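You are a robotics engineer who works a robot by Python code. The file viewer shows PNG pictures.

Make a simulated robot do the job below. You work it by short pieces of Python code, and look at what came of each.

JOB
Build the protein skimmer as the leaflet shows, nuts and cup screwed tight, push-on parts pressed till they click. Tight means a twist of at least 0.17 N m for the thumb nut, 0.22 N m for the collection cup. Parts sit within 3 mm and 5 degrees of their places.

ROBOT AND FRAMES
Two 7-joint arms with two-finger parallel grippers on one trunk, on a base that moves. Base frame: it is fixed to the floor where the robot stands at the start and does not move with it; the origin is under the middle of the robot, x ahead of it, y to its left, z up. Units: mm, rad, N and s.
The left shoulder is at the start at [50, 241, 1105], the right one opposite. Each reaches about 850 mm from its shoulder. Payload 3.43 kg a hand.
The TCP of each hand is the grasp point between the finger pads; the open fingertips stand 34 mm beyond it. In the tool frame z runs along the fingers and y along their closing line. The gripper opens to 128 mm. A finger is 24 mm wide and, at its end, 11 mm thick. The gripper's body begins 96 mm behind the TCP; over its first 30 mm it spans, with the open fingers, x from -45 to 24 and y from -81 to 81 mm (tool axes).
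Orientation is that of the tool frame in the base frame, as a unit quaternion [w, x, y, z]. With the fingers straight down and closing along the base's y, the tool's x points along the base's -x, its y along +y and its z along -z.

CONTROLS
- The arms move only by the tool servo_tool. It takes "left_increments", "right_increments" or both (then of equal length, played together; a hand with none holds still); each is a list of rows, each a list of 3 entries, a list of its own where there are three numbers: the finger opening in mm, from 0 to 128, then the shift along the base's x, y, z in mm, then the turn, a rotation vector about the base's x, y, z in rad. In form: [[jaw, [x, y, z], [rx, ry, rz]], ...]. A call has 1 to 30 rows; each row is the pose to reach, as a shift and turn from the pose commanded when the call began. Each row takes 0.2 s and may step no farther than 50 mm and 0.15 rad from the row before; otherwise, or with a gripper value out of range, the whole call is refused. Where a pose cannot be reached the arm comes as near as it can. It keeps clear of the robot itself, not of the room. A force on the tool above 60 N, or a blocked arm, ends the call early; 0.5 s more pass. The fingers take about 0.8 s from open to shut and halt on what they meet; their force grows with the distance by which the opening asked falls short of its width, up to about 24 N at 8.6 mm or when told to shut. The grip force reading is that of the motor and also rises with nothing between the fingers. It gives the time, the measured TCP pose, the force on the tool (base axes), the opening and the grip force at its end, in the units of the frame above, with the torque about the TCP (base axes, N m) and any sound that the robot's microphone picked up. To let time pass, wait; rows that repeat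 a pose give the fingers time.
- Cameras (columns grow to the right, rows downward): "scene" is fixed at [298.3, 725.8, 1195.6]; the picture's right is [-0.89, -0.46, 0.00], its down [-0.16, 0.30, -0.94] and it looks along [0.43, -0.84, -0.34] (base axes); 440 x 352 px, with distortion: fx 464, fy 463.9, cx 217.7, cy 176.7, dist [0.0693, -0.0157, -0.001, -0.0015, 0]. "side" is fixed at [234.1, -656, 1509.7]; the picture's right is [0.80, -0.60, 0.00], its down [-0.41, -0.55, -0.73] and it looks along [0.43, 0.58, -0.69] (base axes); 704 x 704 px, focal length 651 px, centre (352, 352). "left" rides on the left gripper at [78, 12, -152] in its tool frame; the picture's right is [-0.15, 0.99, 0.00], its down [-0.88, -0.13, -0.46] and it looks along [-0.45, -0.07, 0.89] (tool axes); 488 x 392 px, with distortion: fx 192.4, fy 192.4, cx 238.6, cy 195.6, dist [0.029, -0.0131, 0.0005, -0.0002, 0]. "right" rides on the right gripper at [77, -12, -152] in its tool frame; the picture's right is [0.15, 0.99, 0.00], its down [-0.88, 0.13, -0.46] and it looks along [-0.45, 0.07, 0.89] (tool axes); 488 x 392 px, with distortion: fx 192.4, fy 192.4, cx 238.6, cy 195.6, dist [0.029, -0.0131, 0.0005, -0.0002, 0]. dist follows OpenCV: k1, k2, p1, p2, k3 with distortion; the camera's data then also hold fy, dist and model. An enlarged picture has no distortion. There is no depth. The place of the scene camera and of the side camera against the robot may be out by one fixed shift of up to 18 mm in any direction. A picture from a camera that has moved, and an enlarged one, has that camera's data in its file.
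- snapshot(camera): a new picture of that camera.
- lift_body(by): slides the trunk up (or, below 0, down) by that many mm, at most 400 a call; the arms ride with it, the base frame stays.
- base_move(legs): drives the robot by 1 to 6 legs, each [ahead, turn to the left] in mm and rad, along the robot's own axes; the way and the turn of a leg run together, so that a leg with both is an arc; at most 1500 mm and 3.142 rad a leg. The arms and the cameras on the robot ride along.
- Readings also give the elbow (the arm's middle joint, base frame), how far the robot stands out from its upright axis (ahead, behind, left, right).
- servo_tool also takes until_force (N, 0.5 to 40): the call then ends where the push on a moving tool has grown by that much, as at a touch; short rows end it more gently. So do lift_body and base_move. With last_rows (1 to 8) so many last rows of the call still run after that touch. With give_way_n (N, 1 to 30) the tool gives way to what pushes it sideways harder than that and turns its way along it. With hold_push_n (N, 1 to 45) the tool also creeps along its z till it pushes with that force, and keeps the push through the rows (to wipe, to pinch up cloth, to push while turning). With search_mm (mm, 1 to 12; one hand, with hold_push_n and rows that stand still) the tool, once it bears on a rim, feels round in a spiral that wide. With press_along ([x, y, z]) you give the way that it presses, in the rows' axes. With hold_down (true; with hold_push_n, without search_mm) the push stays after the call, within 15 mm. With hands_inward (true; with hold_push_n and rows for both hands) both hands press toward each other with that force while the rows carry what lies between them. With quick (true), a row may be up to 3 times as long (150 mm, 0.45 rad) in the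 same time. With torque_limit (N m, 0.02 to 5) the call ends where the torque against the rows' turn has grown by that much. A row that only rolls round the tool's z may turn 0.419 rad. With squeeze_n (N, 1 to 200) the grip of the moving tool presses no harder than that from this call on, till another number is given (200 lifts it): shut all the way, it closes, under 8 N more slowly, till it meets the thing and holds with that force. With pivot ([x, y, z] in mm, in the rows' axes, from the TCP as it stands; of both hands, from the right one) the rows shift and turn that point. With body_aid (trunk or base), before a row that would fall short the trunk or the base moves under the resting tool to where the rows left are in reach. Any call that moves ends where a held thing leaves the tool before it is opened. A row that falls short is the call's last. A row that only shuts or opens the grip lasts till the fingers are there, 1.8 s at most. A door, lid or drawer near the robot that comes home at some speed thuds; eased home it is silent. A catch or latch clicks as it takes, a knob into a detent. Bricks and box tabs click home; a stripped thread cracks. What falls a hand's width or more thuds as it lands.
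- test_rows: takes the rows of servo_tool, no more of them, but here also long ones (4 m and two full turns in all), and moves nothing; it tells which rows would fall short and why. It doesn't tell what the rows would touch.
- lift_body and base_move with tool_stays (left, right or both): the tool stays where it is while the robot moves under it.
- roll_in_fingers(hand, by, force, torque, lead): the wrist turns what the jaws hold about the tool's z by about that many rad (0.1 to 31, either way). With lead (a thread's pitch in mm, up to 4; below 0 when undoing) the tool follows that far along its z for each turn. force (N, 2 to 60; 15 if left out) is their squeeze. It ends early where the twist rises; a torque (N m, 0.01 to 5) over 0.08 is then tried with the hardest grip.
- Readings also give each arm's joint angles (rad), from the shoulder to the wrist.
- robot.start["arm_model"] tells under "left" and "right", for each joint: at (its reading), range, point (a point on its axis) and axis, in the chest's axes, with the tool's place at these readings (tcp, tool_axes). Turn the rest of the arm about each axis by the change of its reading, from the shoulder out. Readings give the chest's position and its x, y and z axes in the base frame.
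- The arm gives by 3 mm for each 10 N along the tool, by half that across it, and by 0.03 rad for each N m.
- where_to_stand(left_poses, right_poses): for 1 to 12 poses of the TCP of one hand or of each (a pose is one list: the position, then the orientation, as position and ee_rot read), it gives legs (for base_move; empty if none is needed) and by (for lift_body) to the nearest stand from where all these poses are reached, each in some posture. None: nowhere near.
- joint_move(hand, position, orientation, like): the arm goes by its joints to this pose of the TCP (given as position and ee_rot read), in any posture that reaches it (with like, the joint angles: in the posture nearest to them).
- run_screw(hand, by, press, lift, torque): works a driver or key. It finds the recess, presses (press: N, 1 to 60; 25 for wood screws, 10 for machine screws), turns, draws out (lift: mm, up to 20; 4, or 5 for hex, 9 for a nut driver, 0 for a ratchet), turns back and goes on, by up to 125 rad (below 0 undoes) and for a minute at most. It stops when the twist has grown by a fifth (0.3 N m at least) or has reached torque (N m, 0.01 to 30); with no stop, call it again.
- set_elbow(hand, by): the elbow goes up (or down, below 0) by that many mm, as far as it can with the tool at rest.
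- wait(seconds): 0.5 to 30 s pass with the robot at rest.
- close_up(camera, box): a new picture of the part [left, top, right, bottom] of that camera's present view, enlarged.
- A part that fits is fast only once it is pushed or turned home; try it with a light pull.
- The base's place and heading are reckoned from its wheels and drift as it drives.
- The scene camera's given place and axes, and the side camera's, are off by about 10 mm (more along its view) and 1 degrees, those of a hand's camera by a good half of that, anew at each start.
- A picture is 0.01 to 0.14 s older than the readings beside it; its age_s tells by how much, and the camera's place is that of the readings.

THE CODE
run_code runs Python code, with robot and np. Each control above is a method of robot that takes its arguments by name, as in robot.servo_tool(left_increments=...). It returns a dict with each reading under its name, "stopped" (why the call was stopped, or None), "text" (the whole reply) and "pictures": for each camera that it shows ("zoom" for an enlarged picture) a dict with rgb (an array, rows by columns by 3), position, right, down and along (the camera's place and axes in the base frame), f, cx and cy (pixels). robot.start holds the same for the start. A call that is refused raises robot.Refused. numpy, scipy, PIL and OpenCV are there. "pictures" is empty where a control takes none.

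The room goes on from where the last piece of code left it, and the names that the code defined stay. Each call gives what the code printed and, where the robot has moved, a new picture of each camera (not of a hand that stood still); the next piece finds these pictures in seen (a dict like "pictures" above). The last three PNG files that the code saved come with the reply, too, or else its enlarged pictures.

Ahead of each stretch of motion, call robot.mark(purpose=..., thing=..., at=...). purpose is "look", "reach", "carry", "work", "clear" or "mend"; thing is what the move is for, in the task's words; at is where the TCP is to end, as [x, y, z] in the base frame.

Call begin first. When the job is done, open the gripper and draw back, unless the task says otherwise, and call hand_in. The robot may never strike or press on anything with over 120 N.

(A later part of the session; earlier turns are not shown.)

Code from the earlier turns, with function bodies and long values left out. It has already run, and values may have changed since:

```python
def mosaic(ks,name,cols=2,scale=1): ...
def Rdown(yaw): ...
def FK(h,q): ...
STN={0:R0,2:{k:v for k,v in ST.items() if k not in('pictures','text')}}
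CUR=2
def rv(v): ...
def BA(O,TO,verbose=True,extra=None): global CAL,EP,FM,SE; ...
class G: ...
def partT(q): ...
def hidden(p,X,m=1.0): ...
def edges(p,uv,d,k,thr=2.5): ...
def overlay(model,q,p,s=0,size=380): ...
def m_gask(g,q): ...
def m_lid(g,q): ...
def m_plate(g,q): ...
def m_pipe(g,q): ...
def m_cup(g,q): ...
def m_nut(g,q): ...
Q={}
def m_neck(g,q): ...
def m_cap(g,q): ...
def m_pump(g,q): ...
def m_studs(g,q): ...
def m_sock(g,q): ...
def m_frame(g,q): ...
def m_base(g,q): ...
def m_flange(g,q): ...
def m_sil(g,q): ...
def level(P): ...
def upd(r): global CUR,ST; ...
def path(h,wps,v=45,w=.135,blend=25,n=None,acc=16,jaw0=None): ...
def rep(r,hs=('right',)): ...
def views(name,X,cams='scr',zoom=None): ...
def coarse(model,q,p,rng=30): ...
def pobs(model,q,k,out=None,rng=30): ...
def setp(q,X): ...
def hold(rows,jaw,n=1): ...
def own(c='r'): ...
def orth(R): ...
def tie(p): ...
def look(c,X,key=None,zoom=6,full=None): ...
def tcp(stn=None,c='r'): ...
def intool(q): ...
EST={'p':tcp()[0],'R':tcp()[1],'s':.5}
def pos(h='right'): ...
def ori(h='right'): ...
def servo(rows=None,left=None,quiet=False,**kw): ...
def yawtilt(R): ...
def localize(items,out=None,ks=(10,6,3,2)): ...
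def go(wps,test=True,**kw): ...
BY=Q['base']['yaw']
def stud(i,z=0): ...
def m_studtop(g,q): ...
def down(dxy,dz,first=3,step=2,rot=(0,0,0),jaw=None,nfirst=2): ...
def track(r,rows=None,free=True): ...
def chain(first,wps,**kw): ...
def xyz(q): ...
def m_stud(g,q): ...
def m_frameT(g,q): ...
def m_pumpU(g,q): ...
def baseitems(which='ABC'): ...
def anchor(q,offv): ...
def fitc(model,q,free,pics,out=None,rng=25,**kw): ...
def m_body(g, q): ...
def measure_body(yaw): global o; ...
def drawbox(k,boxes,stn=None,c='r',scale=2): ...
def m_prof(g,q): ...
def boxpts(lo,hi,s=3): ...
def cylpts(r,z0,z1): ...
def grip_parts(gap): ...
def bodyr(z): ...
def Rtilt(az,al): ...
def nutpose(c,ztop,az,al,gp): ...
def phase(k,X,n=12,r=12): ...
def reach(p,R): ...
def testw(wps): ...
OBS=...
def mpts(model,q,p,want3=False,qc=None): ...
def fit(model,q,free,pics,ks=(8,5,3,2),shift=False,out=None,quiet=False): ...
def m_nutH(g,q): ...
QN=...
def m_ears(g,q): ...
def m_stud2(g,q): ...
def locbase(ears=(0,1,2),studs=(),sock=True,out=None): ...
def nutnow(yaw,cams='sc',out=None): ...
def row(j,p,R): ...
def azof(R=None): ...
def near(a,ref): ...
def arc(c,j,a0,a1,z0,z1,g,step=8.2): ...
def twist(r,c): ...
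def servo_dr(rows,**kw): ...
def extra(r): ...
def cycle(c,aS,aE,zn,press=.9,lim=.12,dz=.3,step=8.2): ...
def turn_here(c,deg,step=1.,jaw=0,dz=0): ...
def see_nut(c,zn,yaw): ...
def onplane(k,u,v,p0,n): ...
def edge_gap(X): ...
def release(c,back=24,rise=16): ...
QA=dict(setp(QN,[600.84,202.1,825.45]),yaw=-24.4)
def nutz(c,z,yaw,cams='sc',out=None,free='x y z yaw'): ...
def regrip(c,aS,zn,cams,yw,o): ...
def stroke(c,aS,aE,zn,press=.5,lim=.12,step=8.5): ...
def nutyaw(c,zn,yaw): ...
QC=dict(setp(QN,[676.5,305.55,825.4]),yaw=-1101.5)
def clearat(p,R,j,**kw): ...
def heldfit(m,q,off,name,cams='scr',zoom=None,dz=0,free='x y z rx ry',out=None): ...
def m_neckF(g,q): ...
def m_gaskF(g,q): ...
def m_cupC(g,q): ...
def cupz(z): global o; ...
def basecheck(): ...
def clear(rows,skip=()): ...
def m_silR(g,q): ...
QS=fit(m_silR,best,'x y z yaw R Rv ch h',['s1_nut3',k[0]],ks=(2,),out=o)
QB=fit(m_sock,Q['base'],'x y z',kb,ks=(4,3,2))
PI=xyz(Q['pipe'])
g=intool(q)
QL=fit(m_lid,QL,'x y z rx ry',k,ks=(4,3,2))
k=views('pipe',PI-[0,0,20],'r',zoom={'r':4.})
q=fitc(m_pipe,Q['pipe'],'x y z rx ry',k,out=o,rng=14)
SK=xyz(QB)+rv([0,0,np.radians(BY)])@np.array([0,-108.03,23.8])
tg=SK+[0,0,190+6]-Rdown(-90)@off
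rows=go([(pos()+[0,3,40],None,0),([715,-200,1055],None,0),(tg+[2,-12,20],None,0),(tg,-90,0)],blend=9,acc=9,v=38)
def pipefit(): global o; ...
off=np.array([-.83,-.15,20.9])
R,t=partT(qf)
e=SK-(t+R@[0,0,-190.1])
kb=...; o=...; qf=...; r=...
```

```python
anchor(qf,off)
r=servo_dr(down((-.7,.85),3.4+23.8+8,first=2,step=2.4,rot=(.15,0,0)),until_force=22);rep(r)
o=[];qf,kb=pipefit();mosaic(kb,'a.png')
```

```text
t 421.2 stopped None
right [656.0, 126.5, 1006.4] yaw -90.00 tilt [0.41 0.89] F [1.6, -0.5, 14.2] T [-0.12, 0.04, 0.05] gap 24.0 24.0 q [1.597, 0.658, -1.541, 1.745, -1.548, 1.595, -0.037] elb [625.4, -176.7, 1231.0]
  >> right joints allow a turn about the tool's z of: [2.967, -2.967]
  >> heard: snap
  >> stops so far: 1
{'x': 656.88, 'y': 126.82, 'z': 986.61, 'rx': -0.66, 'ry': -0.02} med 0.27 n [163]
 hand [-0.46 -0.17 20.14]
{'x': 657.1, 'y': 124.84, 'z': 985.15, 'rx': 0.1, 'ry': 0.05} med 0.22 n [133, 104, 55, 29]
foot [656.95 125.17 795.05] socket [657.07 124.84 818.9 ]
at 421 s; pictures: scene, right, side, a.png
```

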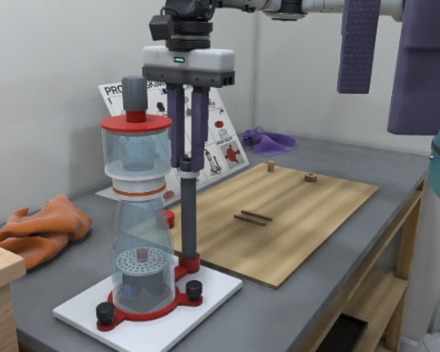

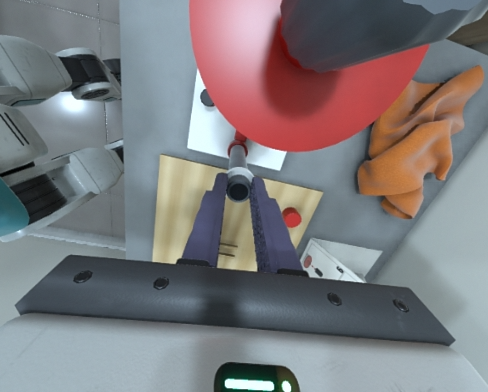

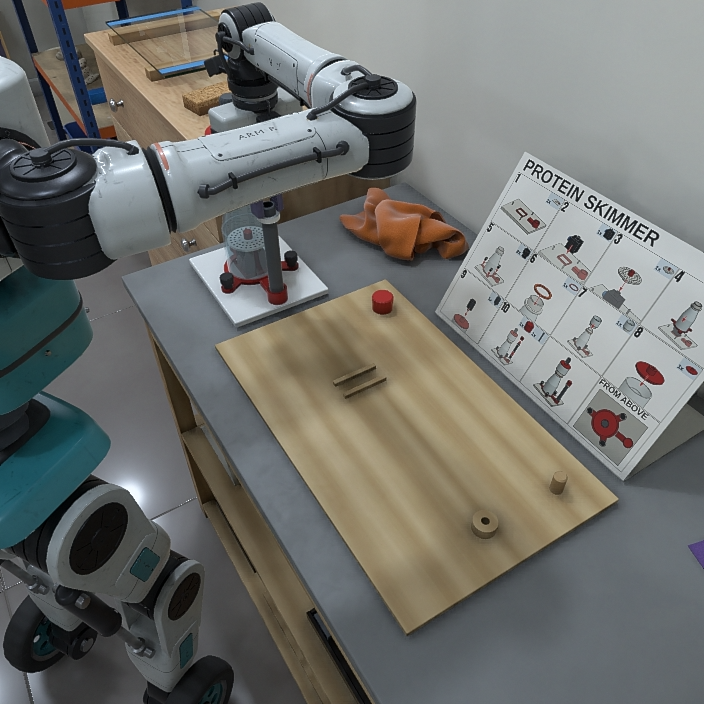

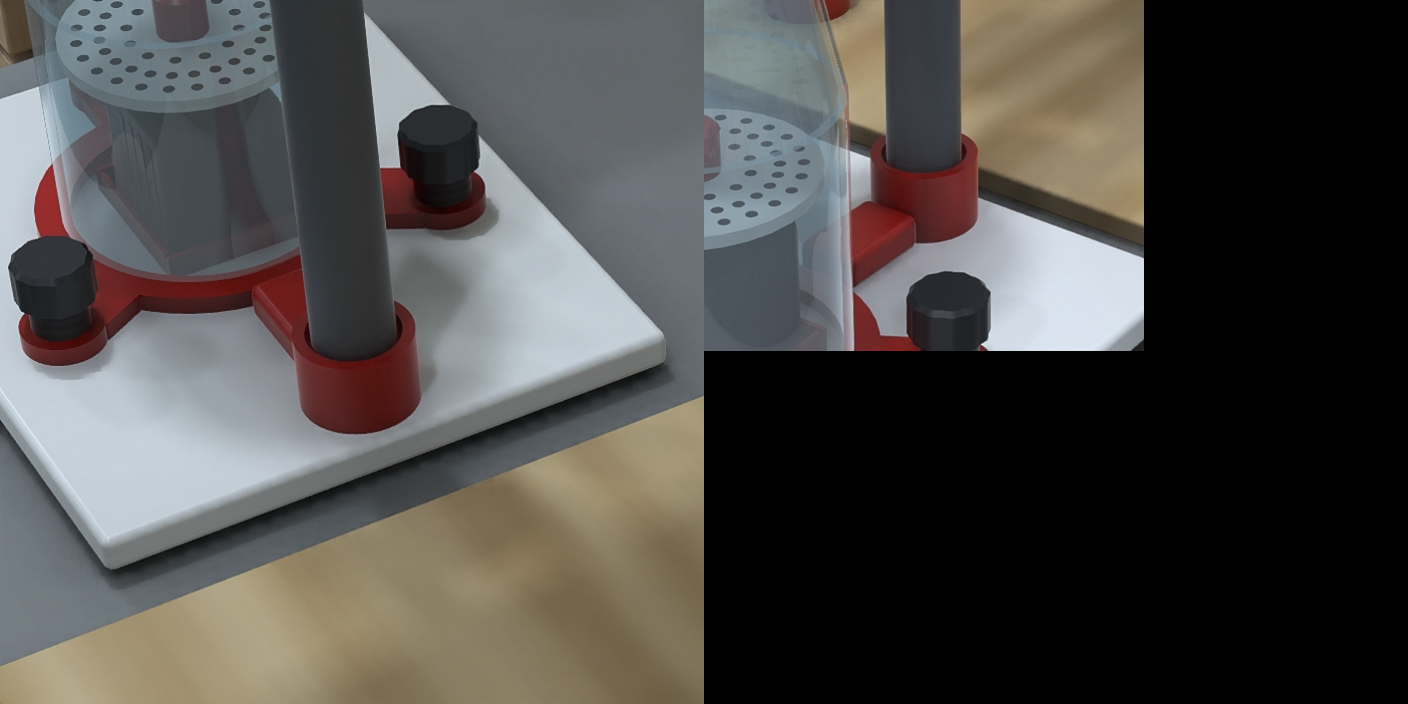

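```python
QP=qf
r=servo_dr([[0,[.2,0,6],[0,0,0]],[0,[.2,0,9.2],[0,0,0]]]);rep(r)
o=[];qf,kb=pipefit()
assert qf['z']<985.6
OBS['pipe']=(SK[:2],[0,961,961.1,969.2,969.3,985.2],[12.5,12.5,18,18,12.5,12.5])
robot.mark(purpose='clear',thing='outlet pipe',at=[657,126,1007])
r=servo_dr([[44,[0,0,0],[0,0,0]]])
CP=xyz(Q['cap'])
robot.mark(purpose='reach',thing='pipe cap',at=[CP[0],CP[1],834])
rows=go([(pos()+[1,-1,40],None,44),([735,55,1030],-90,54),([CP[0],CP[1]+3,920],-90,58),([CP[0],CP[1],856],-90,58)],blend=10)
assert clear(rows)>3
r=servo(rows)
o=[];k=views('cap',CP-[0,0,10],'r',zoom={'r':4.5});q=fitc(m_cap,Q['cap'],'x y',k,out=o,rng=14);g=intool(q);print(g)
EST['R']=orth(EST['R']+tcp()[1]);print(EST['p']);anchor(Q['cap'],g);print(EST['p'])
k=views('pipet',xyz(QP)-[0,0,30],'sc');QP=fit(m_pipe,dict(QP,rx=0,ry=0),'x y z',k,out=o,ks=(4,3,2))
mosaic(o,'a.png',3)
```

```text
t 421.9 stopped None
right [656.4, 126.5, 1006.4] yaw -90.00 tilt [0.49 0.81] F [0.0, 0.6, -4.7] T [0.06, -0.1, 0.01] gap 24.0 24.2 q [1.599, 0.658, -1.541, 1.747, -1.546, 1.599, -0.037] elb [625.4, -176.7, 1231.0]
  >> right joints allow a turn about the tool's z of: [2.967, -2.967]
  >> stops so far: 1
{'x': 657.66, 'y': 125.37, 'z': 984.48, 'rx': 0.52, 'ry': 0.1} med 0.14 n [158]
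 hand [-1.14 -0.11 21.3 ]
{'x': 657.35, 'y': 124.74, 'z': 985.16, 'rx': 0.12, 'ry': 0.11} med 0.27 n [126, 98, 55, 29]
foot [656.97 125.13 795.06] socket [657.07 124.84 818.9 ]
clearance {'body': (49.8, 0, 'fing'), 'pipe': (9.0, 0, 'tip')}
t 425.4 stopped None
right [792.1, -2.5, 855.7] yaw -89.92 tilt [-0.08  0.08] F [0.4, 0.0, 0.0] T [0.02, -0.01, -0.01] gap 58.2 0.0 q [1.342, 0.819, -1.627, 1.311, -1.667, 1.316, -0.62] elb [609.0, -228.4, 1168.0]
  >> right joints allow a turn about the tool's z of: [3.665, -2.269]
  >> stops so far: 1
{'x': 792.04, 'y': -3.03} med 0.38 n [61]
[-0.95 -0.06 40.11]
[792.06  -3.03 855.89]
[792.13  -2.41 856.35]
{'x': 657.18, 'y': 125.01, 'z': 985.22} med 0.26 n [54, 141]
at 425 s; pictures: scene, right, side, a.png
```

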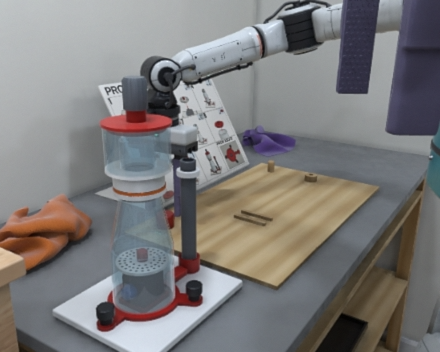

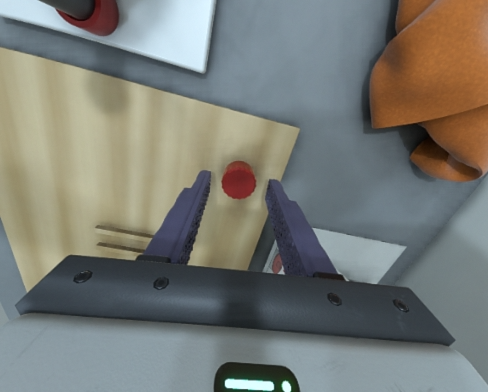

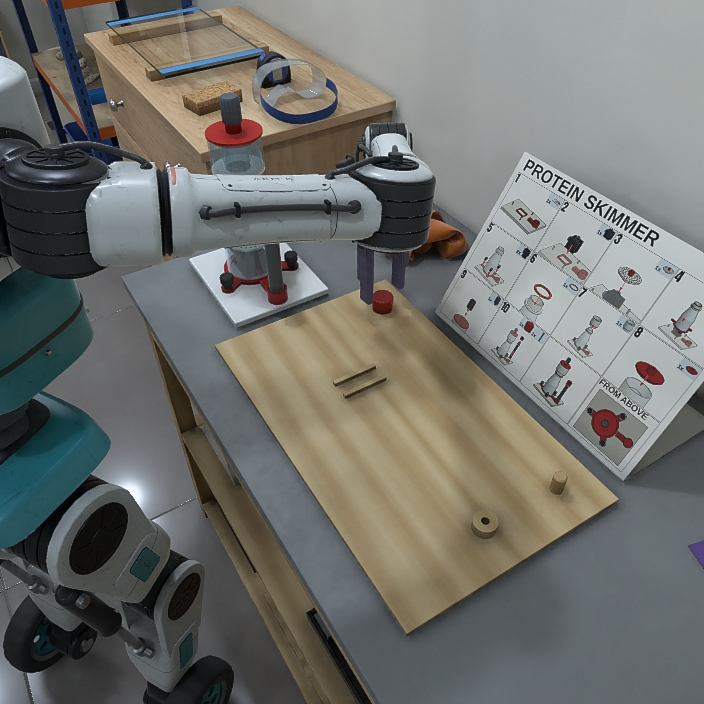

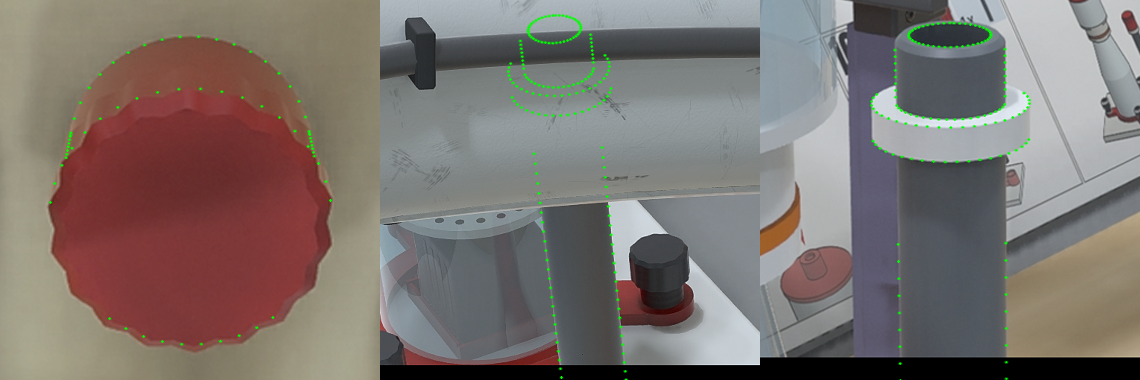

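```python
r=servo(hold(path('right',[([CP[0],CP[1],834.2],-90,52)]),0,1))
assert 34<r['right_finger_gap']<39
o=[];k=views('cap',CP-[0,0,10],'r',zoom={'r':4.2});q=fitc(m_cap,Q['cap'],'x y',k,out=o,rng=14);off=intool(q);print(off)
PT=xyz(QP);tg=PT+[0,0,27.7+4.5]-Rdown(-90)@off
robot.mark(purpose='carry',thing='pipe cap',at=(tg-[0,0,20.5]).tolist())
rows=go([(pos()+[-2,2,50],None,0),([725,60,1040],None,0),(tg+[7,-7,16],None,0),(tg,-90,0)],blend=8,acc=12,v=42)
assert clear(rows)>8
r=servo(rows)
qf,qh,k=heldfit(m_cap,Q['cap'],off,'cap',zoom={'r':4.2,'c':6,'s':6},dz=-28,out=o)
q3=fit(m_cap,dict(qf,rx=0,ry=0),'x y z',k[:2],ks=(4,3,2))
def m_collar(g,q): g.circ(q['rf'],-q['h'],[(-70,70)]);g.circ(q['rf'],-q['h']-q['hf'],'front');g.sil(q['r'],-60,-150,n=15)
qp=fitc(m_collar,QP,'x y',k[2:],out=o,rng=10);qp2=fit(m_collar,QP,'x y z',k[:2],ks=(4,3,2))
for q,L in((qf,xyz(qp2)),(q3,xyz(qp2)),(qh,xyz(qp))):
    R,t=partT(q);print('pipe - cap mouth',L-(t+R@[0,0,-27.7]))
mosaic(o,'a.png',3)
```

```text
t 427.0 stopped None
right [790.3, -3.1, 834.2] yaw -89.84 tilt [0. 0.] F [-0.3, 0.2, 0.6] T [0.0, -0.03, -0.01] gap 36.5 24.0 q [1.304, 0.801, -1.634, 1.279, -1.679, 1.274, -0.628] elb [605.0, -223.0, 1158.0]
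  >> right joints allow a turn about the tool's z of: [3.665, -2.269]
  >> stops so far: 1
{'x': 790.34, 'y': -2.79} med 0.40 n [56]
[ 0.19  0.03 18.11]
clearance {'pipe': (17.3, 11, 'tip'), 'body': (48.9, 11, 'fing')}
t 429.8 stopped None
right [655.7, 124.7, 1035.7] yaw -89.76 tilt [ 0.16 -0.16] F [0.6, 0.2, -0.1] T [-0.02, 0.04, 0.0] gap 36.5 24.4 q [1.637, 0.642, -1.504, 1.728, -1.504, 1.669, -0.038] elb [624.8, -172.7, 1240.7]
  >> right joints allow a turn about the tool's z of: [2.967, -2.967]
  >> stops so far: 1
{'x': 655.86, 'y': 126.91, 'z': 1020.97, 'rx': -0.02, 'ry': 0.48} med 0.20 n [59]
 hand [ 1.29 -0.19 14.61]
{'x': 656.24, 'y': 124.92, 'z': 1017.77, 'rx': -0.32, 'ry': -0.57} med 0.30 n [42, 48]
{'x': 656.32, 'y': 124.97, 'z': 1017.74} med 0.41 n [41, 50]
{'x': 656.63, 'y': 125.72} med 0.18 n [64]
{'x': 657.24, 'y': 124.85, 'z': 985.12} med 0.11 n [50, 35]
pipe - cap mouth [ 0.72  0.09 -4.95]
pipe - cap mouth [ 0.92 -0.12 -4.92]
pipe - cap mouth [ 1.   -1.18 -8.05]
at 430 s; pictures: scene, right, side, a.png
```

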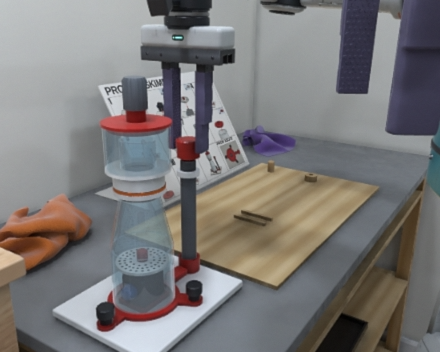

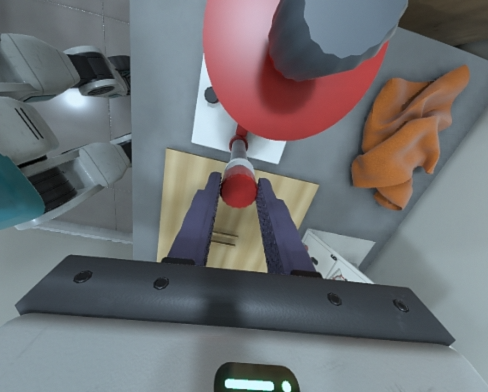

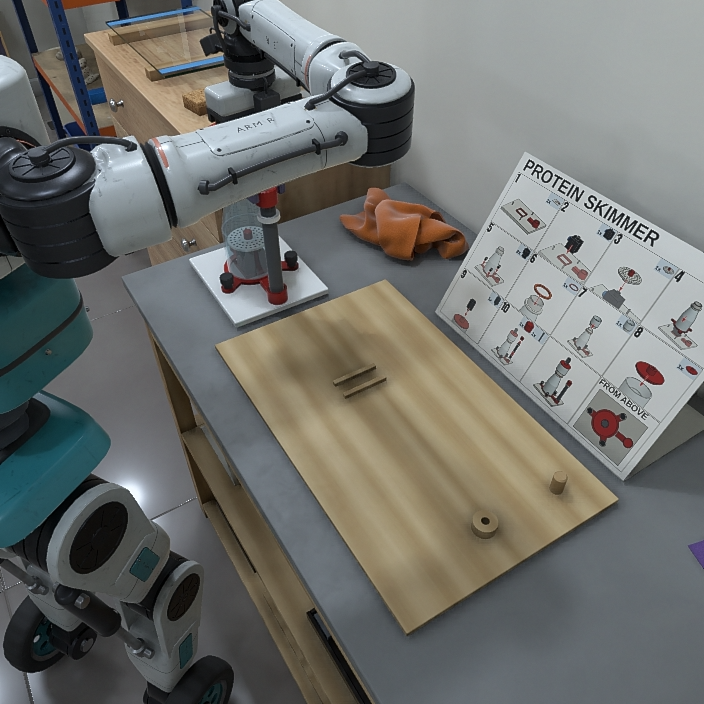

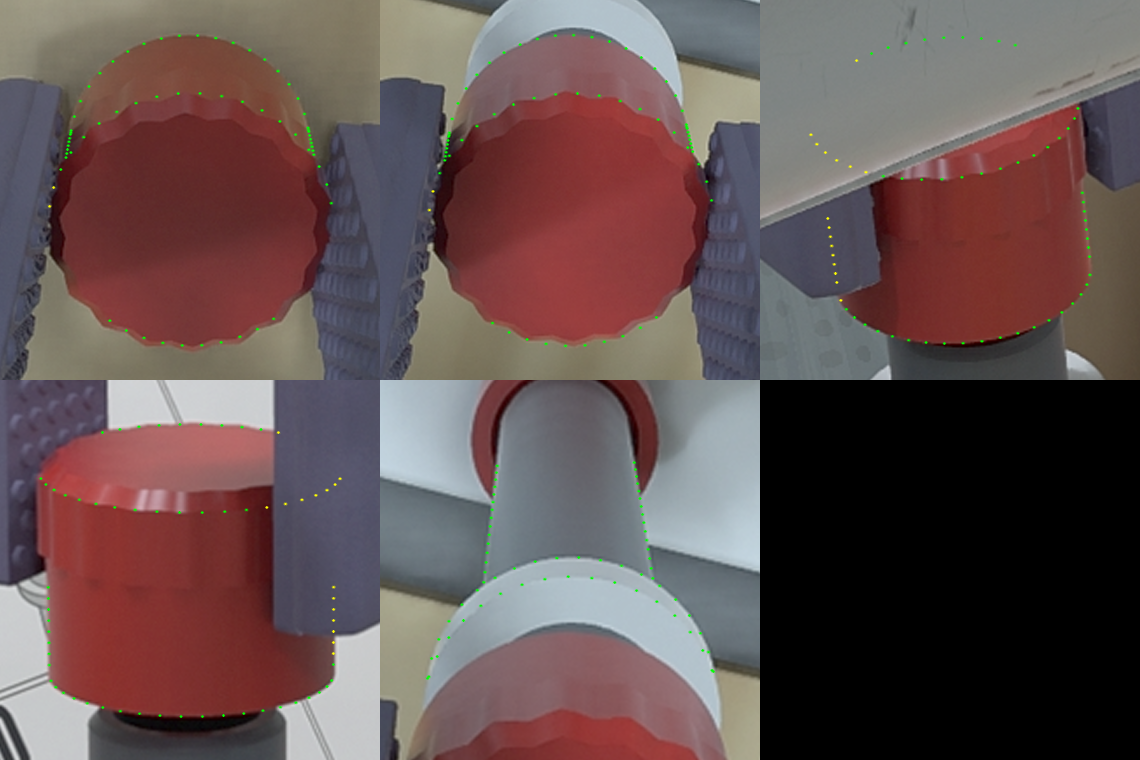

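```python
anchor(q3,off)
robot.mark(purpose='work',thing='pipe cap',at=(tg-[0,0,20.5]).tolist())
r=servo_dr(down((.85,0),20.9+8,first=3,step=2.2),until_force=22);rep(r)
def capfit(z):
    global k
    k=views('cap',[657.2,124.9,z-20],'sc');return fitc(m_cap,setp(Q['cap'],[657.2,124.9,z]),'x y z',k,rng=14)
q=capfit(r['right_position'][2]-18);mosaic(k,'a.png')
```

```text
t 432.8 stopped None
right [656.1, 124.8, 1012.9] yaw -89.84 tilt [0.24 0.08] F [0.5, 0.6, 14.3] T [-0.08, 0.15, 0.0] gap 36.5 24.2 q [1.625, 0.649, -1.55, 1.731, -1.52, 1.616, -0.044] elb [626.6, -172.5, 1235.5]
  >> right joints allow a turn about the tool's z of: [2.967, -2.967]
  >> heard: snap
  >> stops so far: 1
{'x': 657.37, 'y': 124.66, 'z': 996.77} med 0.27 n [43, 49]
at 433 s; pictures: scene, right, side, a.png
```

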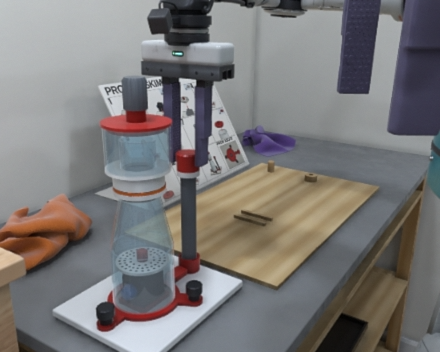

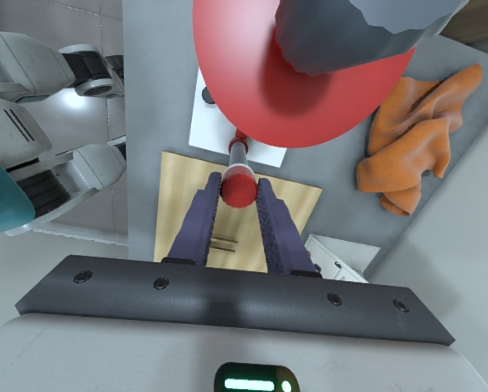

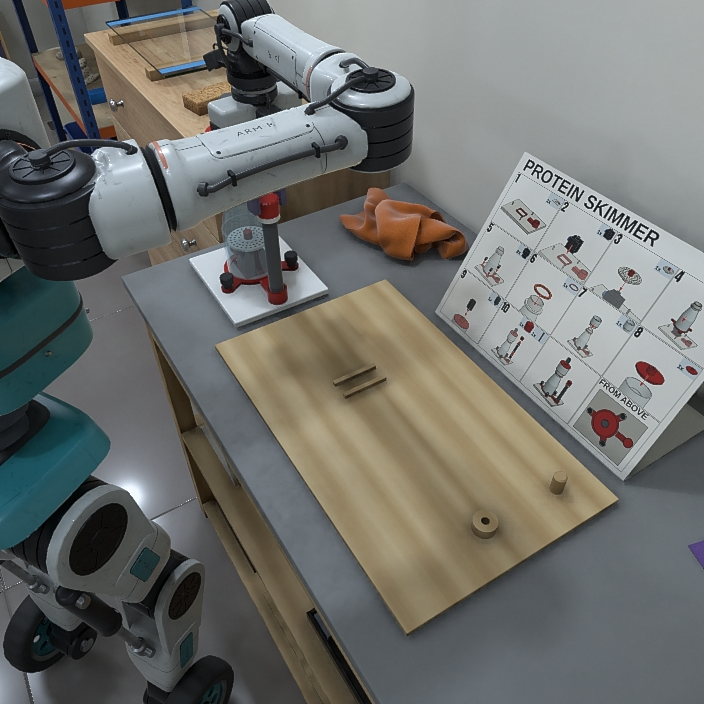

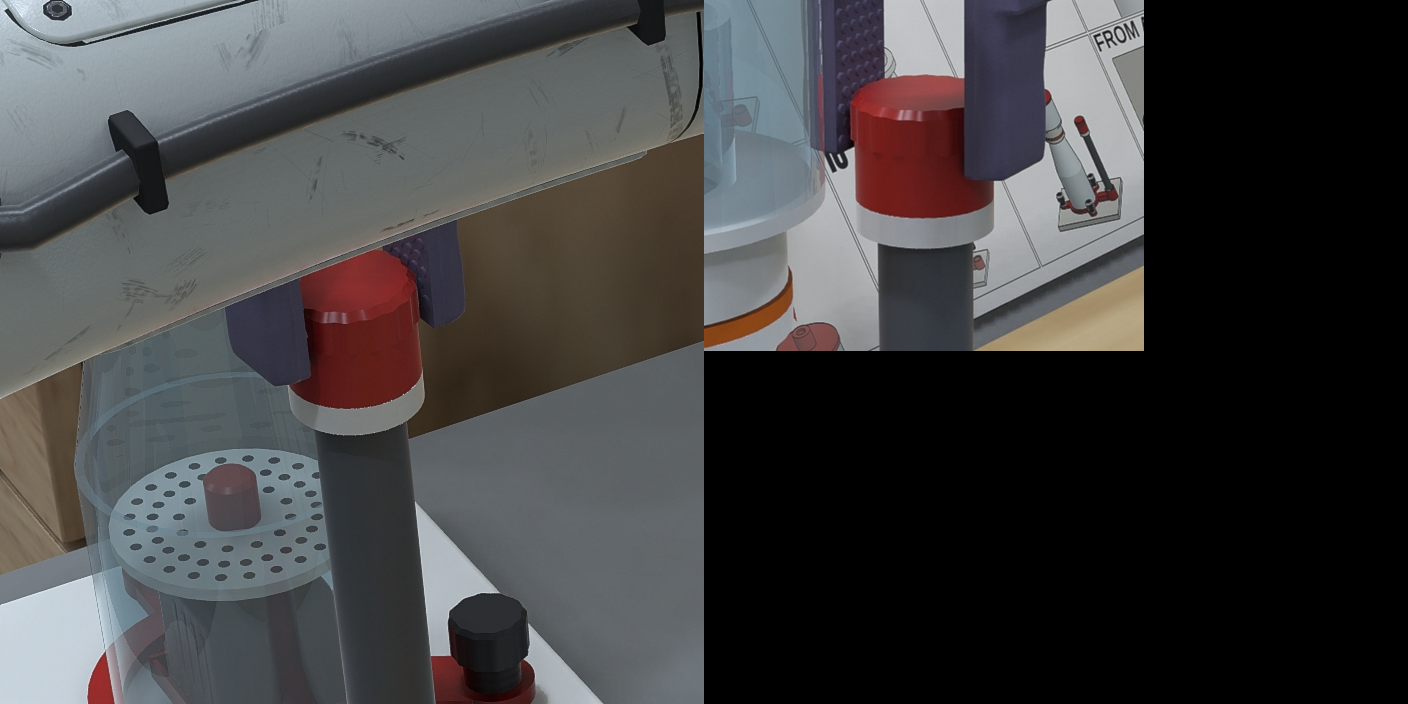

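```python
r=servo_dr([[0,[0,0,6],[0,0,0]],[0,[0,0,9],[0,0,0]]]);rep(r)
q=capfit(996.8);assert q['z']<997.3
OBS['pipe']=(SK[:2],[0,961,961.1,997],[12.5,12.5,19,19])
robot.mark(purpose='clear',thing='pipe cap',at=[610,-270,1030])
rows=chain([[60,[0,0,0],[0,0,0]]],[(pos()+[0,-6,38],None,70),([610,-270,1030],None,128)],blend=10)
assert clear(rows)>5
r=servo(rows)
o=[]
k=views('lid',[669,232,1085],'sc',{'c':4,'s':6});fit(m_lid,QL,'x y z rx ry',k,ks=(4,3,2));fit(m_silR,setp(dict(QS,yaw=5.1),[669.3,231.1,1120]),'x y z rx ry',k,ks=(4,3,2))
cupz(1059.9);capfit(996.8);basecheck()
kb=['s%d_fl'%CUR,'c%d_fl'%CUR]
fit(m_nutH,QA,'x y z yaw',kb,ks=(4,3,2));fit(m_nutH,QC,'z yaw',kb[1:],ks=(4,3,2));fit(m_nutH,dict(setp(QN,[728.4,188.4,825.45]),yaw=-1224),'z yaw',kb[:1],ks=(4,3,2))
k=views('pl',[669,232,850],'sc',{'c':4});fit(m_plate,setp(Q['plate'],[669.2,232.5,876.45]),'x y z rx ry',k,ks=(4,3,2))
k=views('all',[665,200,960],'sc',{'s':2.8,'c':1.25});mosaic(k,'a.png')
```

```text
t 433.7 stopped None
right [656.2, 124.7, 1014.9] yaw -89.84 tilt [0.16 0.  ] F [-0.5, -0.5, -0.7] T [0.01, -0.02, 0.01] gap 36.5 24.2 q [1.627, 0.649, -1.548, 1.737, -1.52, 1.62, -0.04] elb [627.3, -175.4, 1232.0]
  >> right joints allow a turn about the tool's z of: [2.967, -2.967]
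  >> heard: pop
  >> stops so far: 1
{'x': 657.07, 'y': 123.97, 'z': 996.96} med 0.30 n [42, 51]
clearance {'body': (43.7, 0, 'cam'), 'pipe': (10.9, 0, 'tip')}
t 437.4 stopped None
right [609.8, -270.6, 1030.4] yaw -90.00 tilt [0.   0.16] F [0.0, -0.4, -0.1] T [0.01, 0.0, 0.01] gap 128.2 0.0 q [1.665, 1.929, -1.485, 2.145, -1.503, 1.733, -0.904] elb [364.1, -435.9, 1214.7]
  >> right joints allow a turn about the tool's z of: [3.84, -2.094]
  >> stops so far: 1
{'x': 669.34, 'y': 231.21, 'z': 1079.75, 'rx': 0.04, 'ry': 0.07} med 0.20 n [68, 86]
{'x': 669.3, 'y': 231.11, 'z': 1119.97, 'rx': -0.03, 'ry': 0.06} med 0.25 n [124, 115]
{'x': 668.97, 'y': 231.99, 'z': 1059.89, 'rx': -0.02, 'ry': -0.1} med 0.22 n [76, 111]
{'x': 657.23, 'y': 124.36, 'z': 997.96} med 0.31 n [66, 66]
{'x': 668.83, 'y': 231.96, 'z': 800.98, 'yaw': -6.24} med 0.26 n [32, 62]
{'x': 601.07, 'y': 202.32, 'z': 825.44, 'yaw': -23.84} med 0.18 n [66, 71]
{'z': 825.49, 'yaw': -1100.0} med 0.33 n [72]
{'z': 825.3, 'yaw': -1222.78} med 0.11 n [77]
{'x': 669.25, 'y': 232.44, 'z': 876.47, 'rx': -0.02, 'ry': 0.08} med 0.18 n [90, 102]
at 437 s; pictures: scene, right, side, a.png
```

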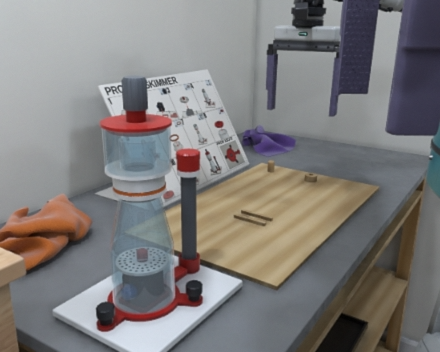

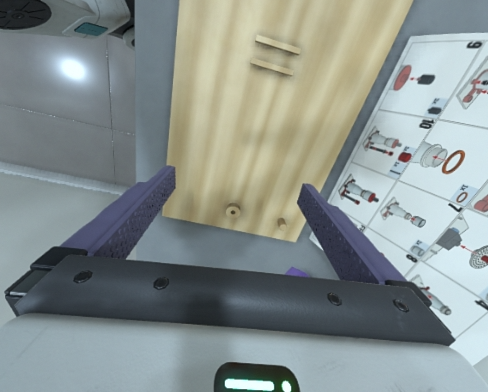

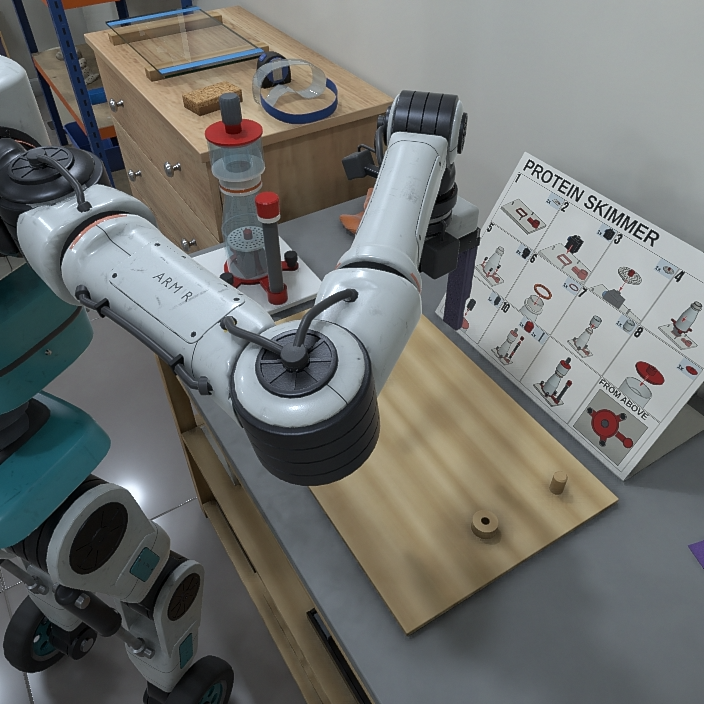

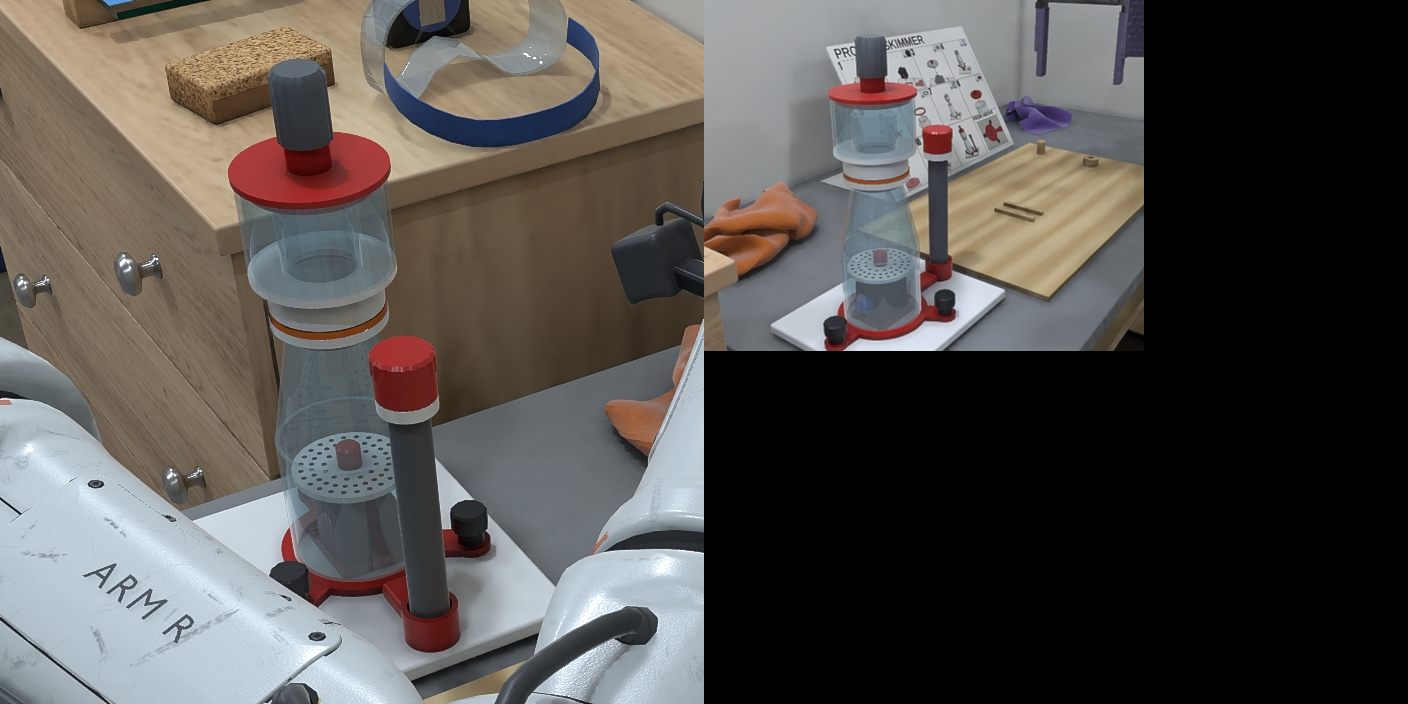

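```python
print([(k,v['t'],v.get('heard')) for k,v in STN.items() if v.get('heard')])
o=[];q=capfit(998);q=fit(m_cap,q,'x y z rx ry',k,ks=(3,2))
kb=views('pipeb',SK+[0,0,20],'sc')
qp=fit(m_collar,QP,'x y z rx ry',k+kb,ks=(6,4,3,2),out=o)
mosaic(k,'a.png');mosaic(kb,'b.png')
```

```text
[(12, 31.4, 'snap'), (142, 405.7, 'snap'), (148, 421.2, 'snap'), (154, 432.8, 'snap'), (155, 433.7, 'pop')]
{'x': 657.22, 'y': 124.37, 'z': 997.95} med 0.28 n [66, 66]
{'x': 657.19, 'y': 124.38, 'z': 997.97, 'rx': -0.14, 'ry': -0.12} med 0.31 n [66, 66]
{'x': 657.2, 'y': 124.37, 'z': 986.37, 'rx': -0.02, 'ry': 0.0} med 0.19 n [58, 37, 44, 18]
at 437 s; pictures: a.png, b.png
```

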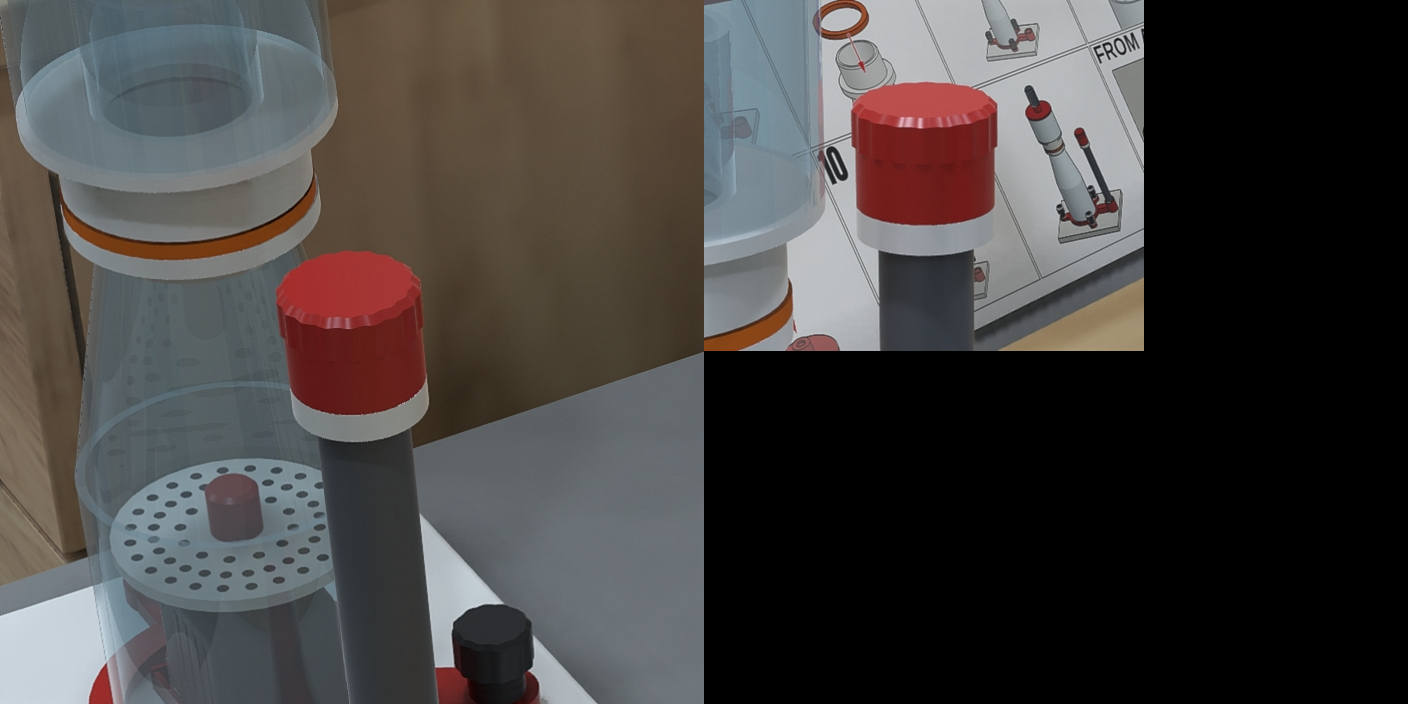

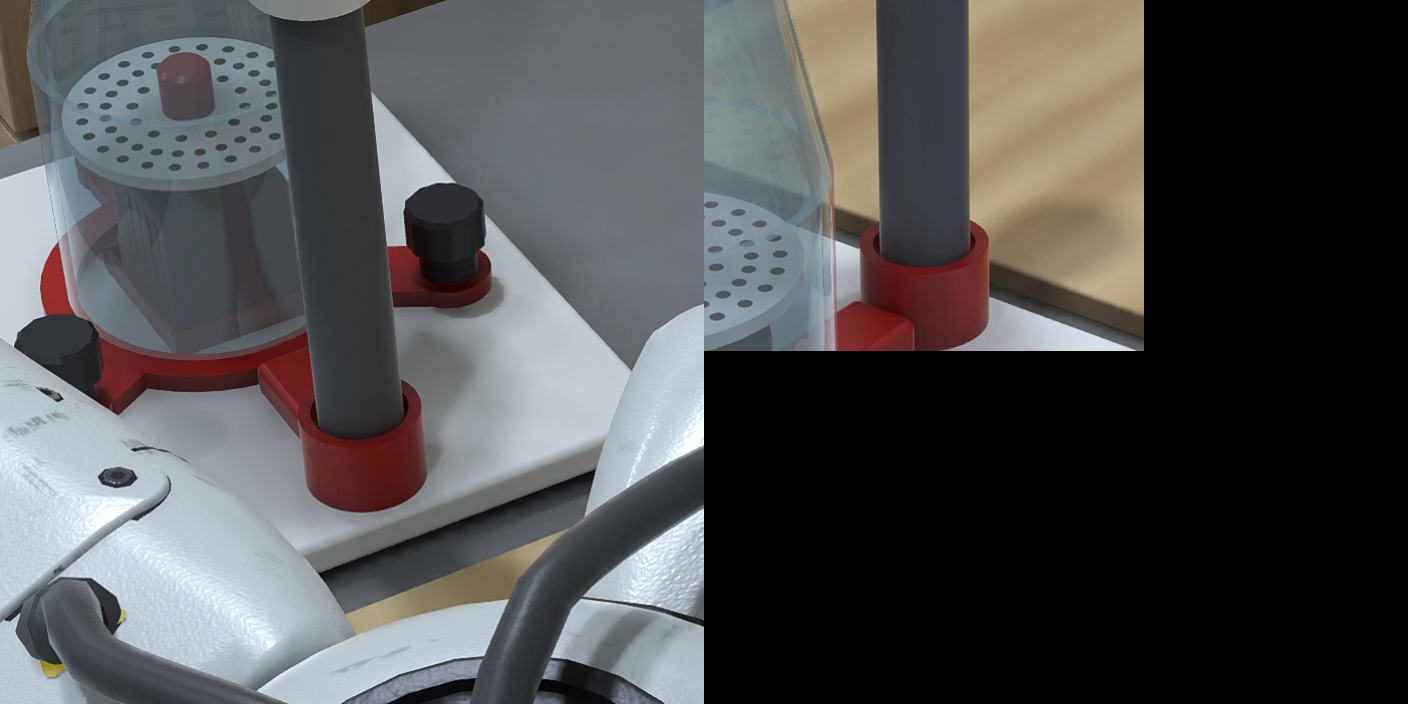

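```python
QCp=dict(q,rx=0,ry=0);CP=xyz(QCp);OBS['pipe']=(CP[:2],[0,962,962.1,998],[12.5,12.5,19,19])
robot.mark(purpose='mend',thing='outlet pipe',at=[657.2,124.8,1014.8])
rows=go([([CP[0]-3,CP[1]-25,1058],-90,60),([CP[0],CP[1],1050],None,58),([CP[0],CP[1],1024],None,56)],blend=8,acc=12)
assert clear(rows)>5
r=servo(rows)
k=views('cap',CP-[0,0,10],'r',zoom={'r':4.2});q=fitc(m_cap,QCp,'x y',k,rng=14);g=intool(q);print(g)
EST['R']=orth(EST['R']+tcp()[1]);anchor(QCp,g)
r=servo_dr(hold(path('right',[([657.2,124.7,1016],-90,46)],acc=8),0,1));rep(r)
q=capfit(998);qp=fit(m_collar,QP,'x y z rx ry',k+views('pipeb',SK+[0,0,20],'sc'),ks=(8,6,4,3,2))
```

```text
clearance {'pipe': (9.0, 13, 'tip'), 'body': (50.5, 13, 'fing')}
t 440.6 stopped None
right [659.0, 124.0, 1023.2] yaw -90.00 tilt [-0.08 -0.41] F [-0.7, -0.3, 0.1] T [0.03, 0.0, 0.01] gap 55.8 0.1 q [1.623, 0.642, -1.524, 1.723, -1.515, 1.648, -0.044] elb [627.3, -170.2, 1236.8]
  >> right joints allow a turn about the tool's z of: [2.967, -2.967]
  >> stops so far: 1
{'x': 658.0, 'y': 125.21} med 0.23 n [61]
[ 0.6  -0.76 25.37]
t 442.2 stopped None
right [657.5, 125.1, 1016.8] yaw -90.00 tilt [0.32 0.  ] F [0.2, -0.9, 0.2] T [0.0, 0.02, 0.01] gap 36.4 24.5 q [1.613, 0.644, -1.531, 1.735, -1.534, 1.63, -0.035] elb [623.0, -174.6, 1234.2]
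  >> right joints allow a turn about the tool's z of: [2.967, -2.967]
  >> stops so far: 1
{'x': 657.44, 'y': 124.27, 'z': 997.91} med 0.30 n [45, 50]
{'x': 657.27, 'y': 124.36, 'z': 986.37, 'rx': -0.02, 'ry': 0.01} med 0.21 n [58, 37, 44, 18]
at 442 s; pictures: scene, right, side, 764_zoom.png, 765_zoom.png, 766_zoom.png
```

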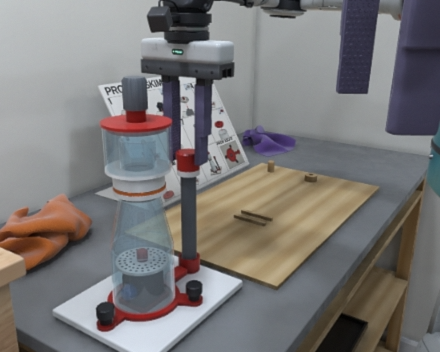

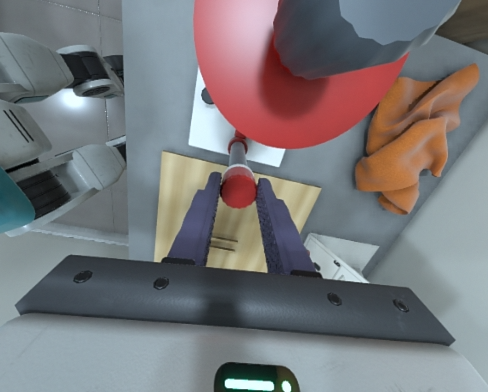

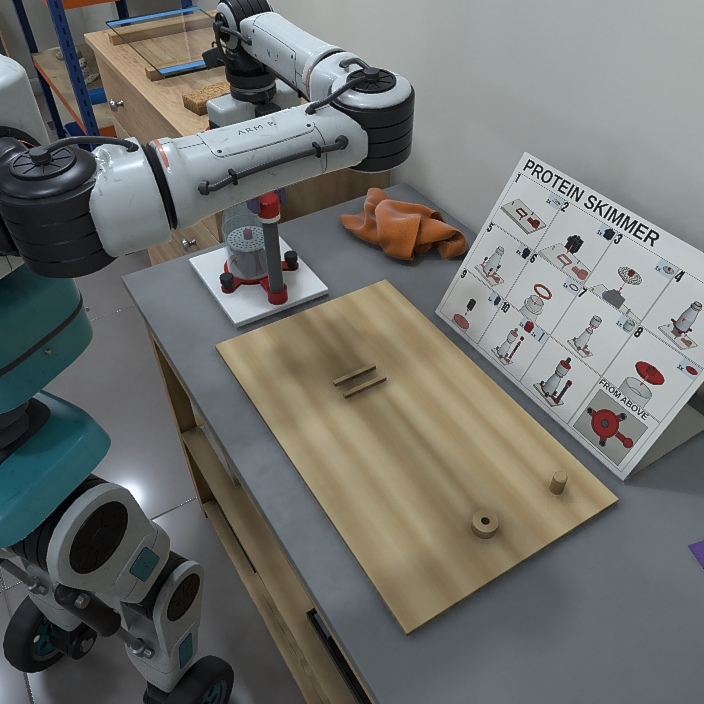

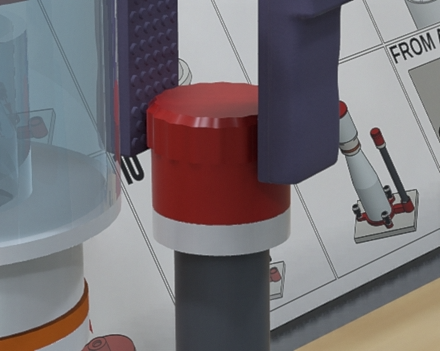

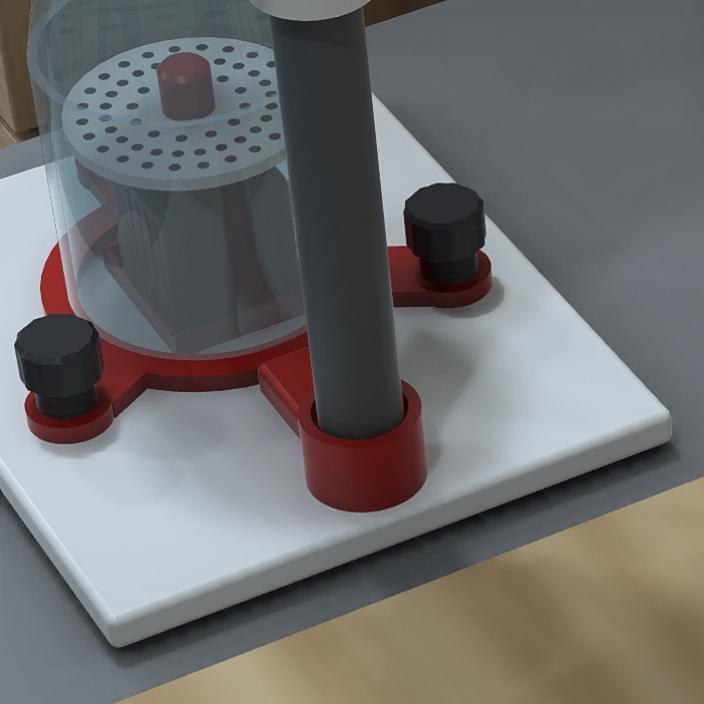

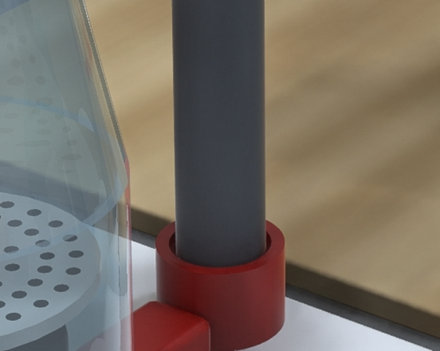

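```python
r=servo_dr([[0,[-.1,.3,-z],[0,0,0]] for z in(1.5,3,4.5,6,7.5,8.7)]);rep(r)
q=capfit(997);qp=fit(m_collar,QP,'x y z rx ry',k+views('pipeb',SK+[0,0,20],'sc'),ks=(8,6,4,3,2));mosaic(k,'a.png')
```

```text
t 443.6 stopped None
right [655.4, 126.2, 1016.6] yaw -90.00 tilt [0.65 0.  ] F [1.5, -1.6, 16.5] T [-0.12, 0.13, 0.01] gap 36.4 24.0 q [1.607, 0.644, -1.531, 1.735, -1.539, 1.627, -0.033] elb [625.8, -170.4, 1237.8]
  >> right joints allow a turn about the tool's z of: [2.967, -2.967]
  >> heard: snap
  >> stops so far: 1
{'x': 656.94, 'y': 124.54, 'z': 996.75} med 0.31 n [49, 51]
{'x': 656.8, 'y': 124.66, 'z': 985.2, 'rx': 0.03, 'ry': 0.04} med 0.18 n [58, 37, 46, 20]
at 444 s; pictures: scene, side, a.png
```

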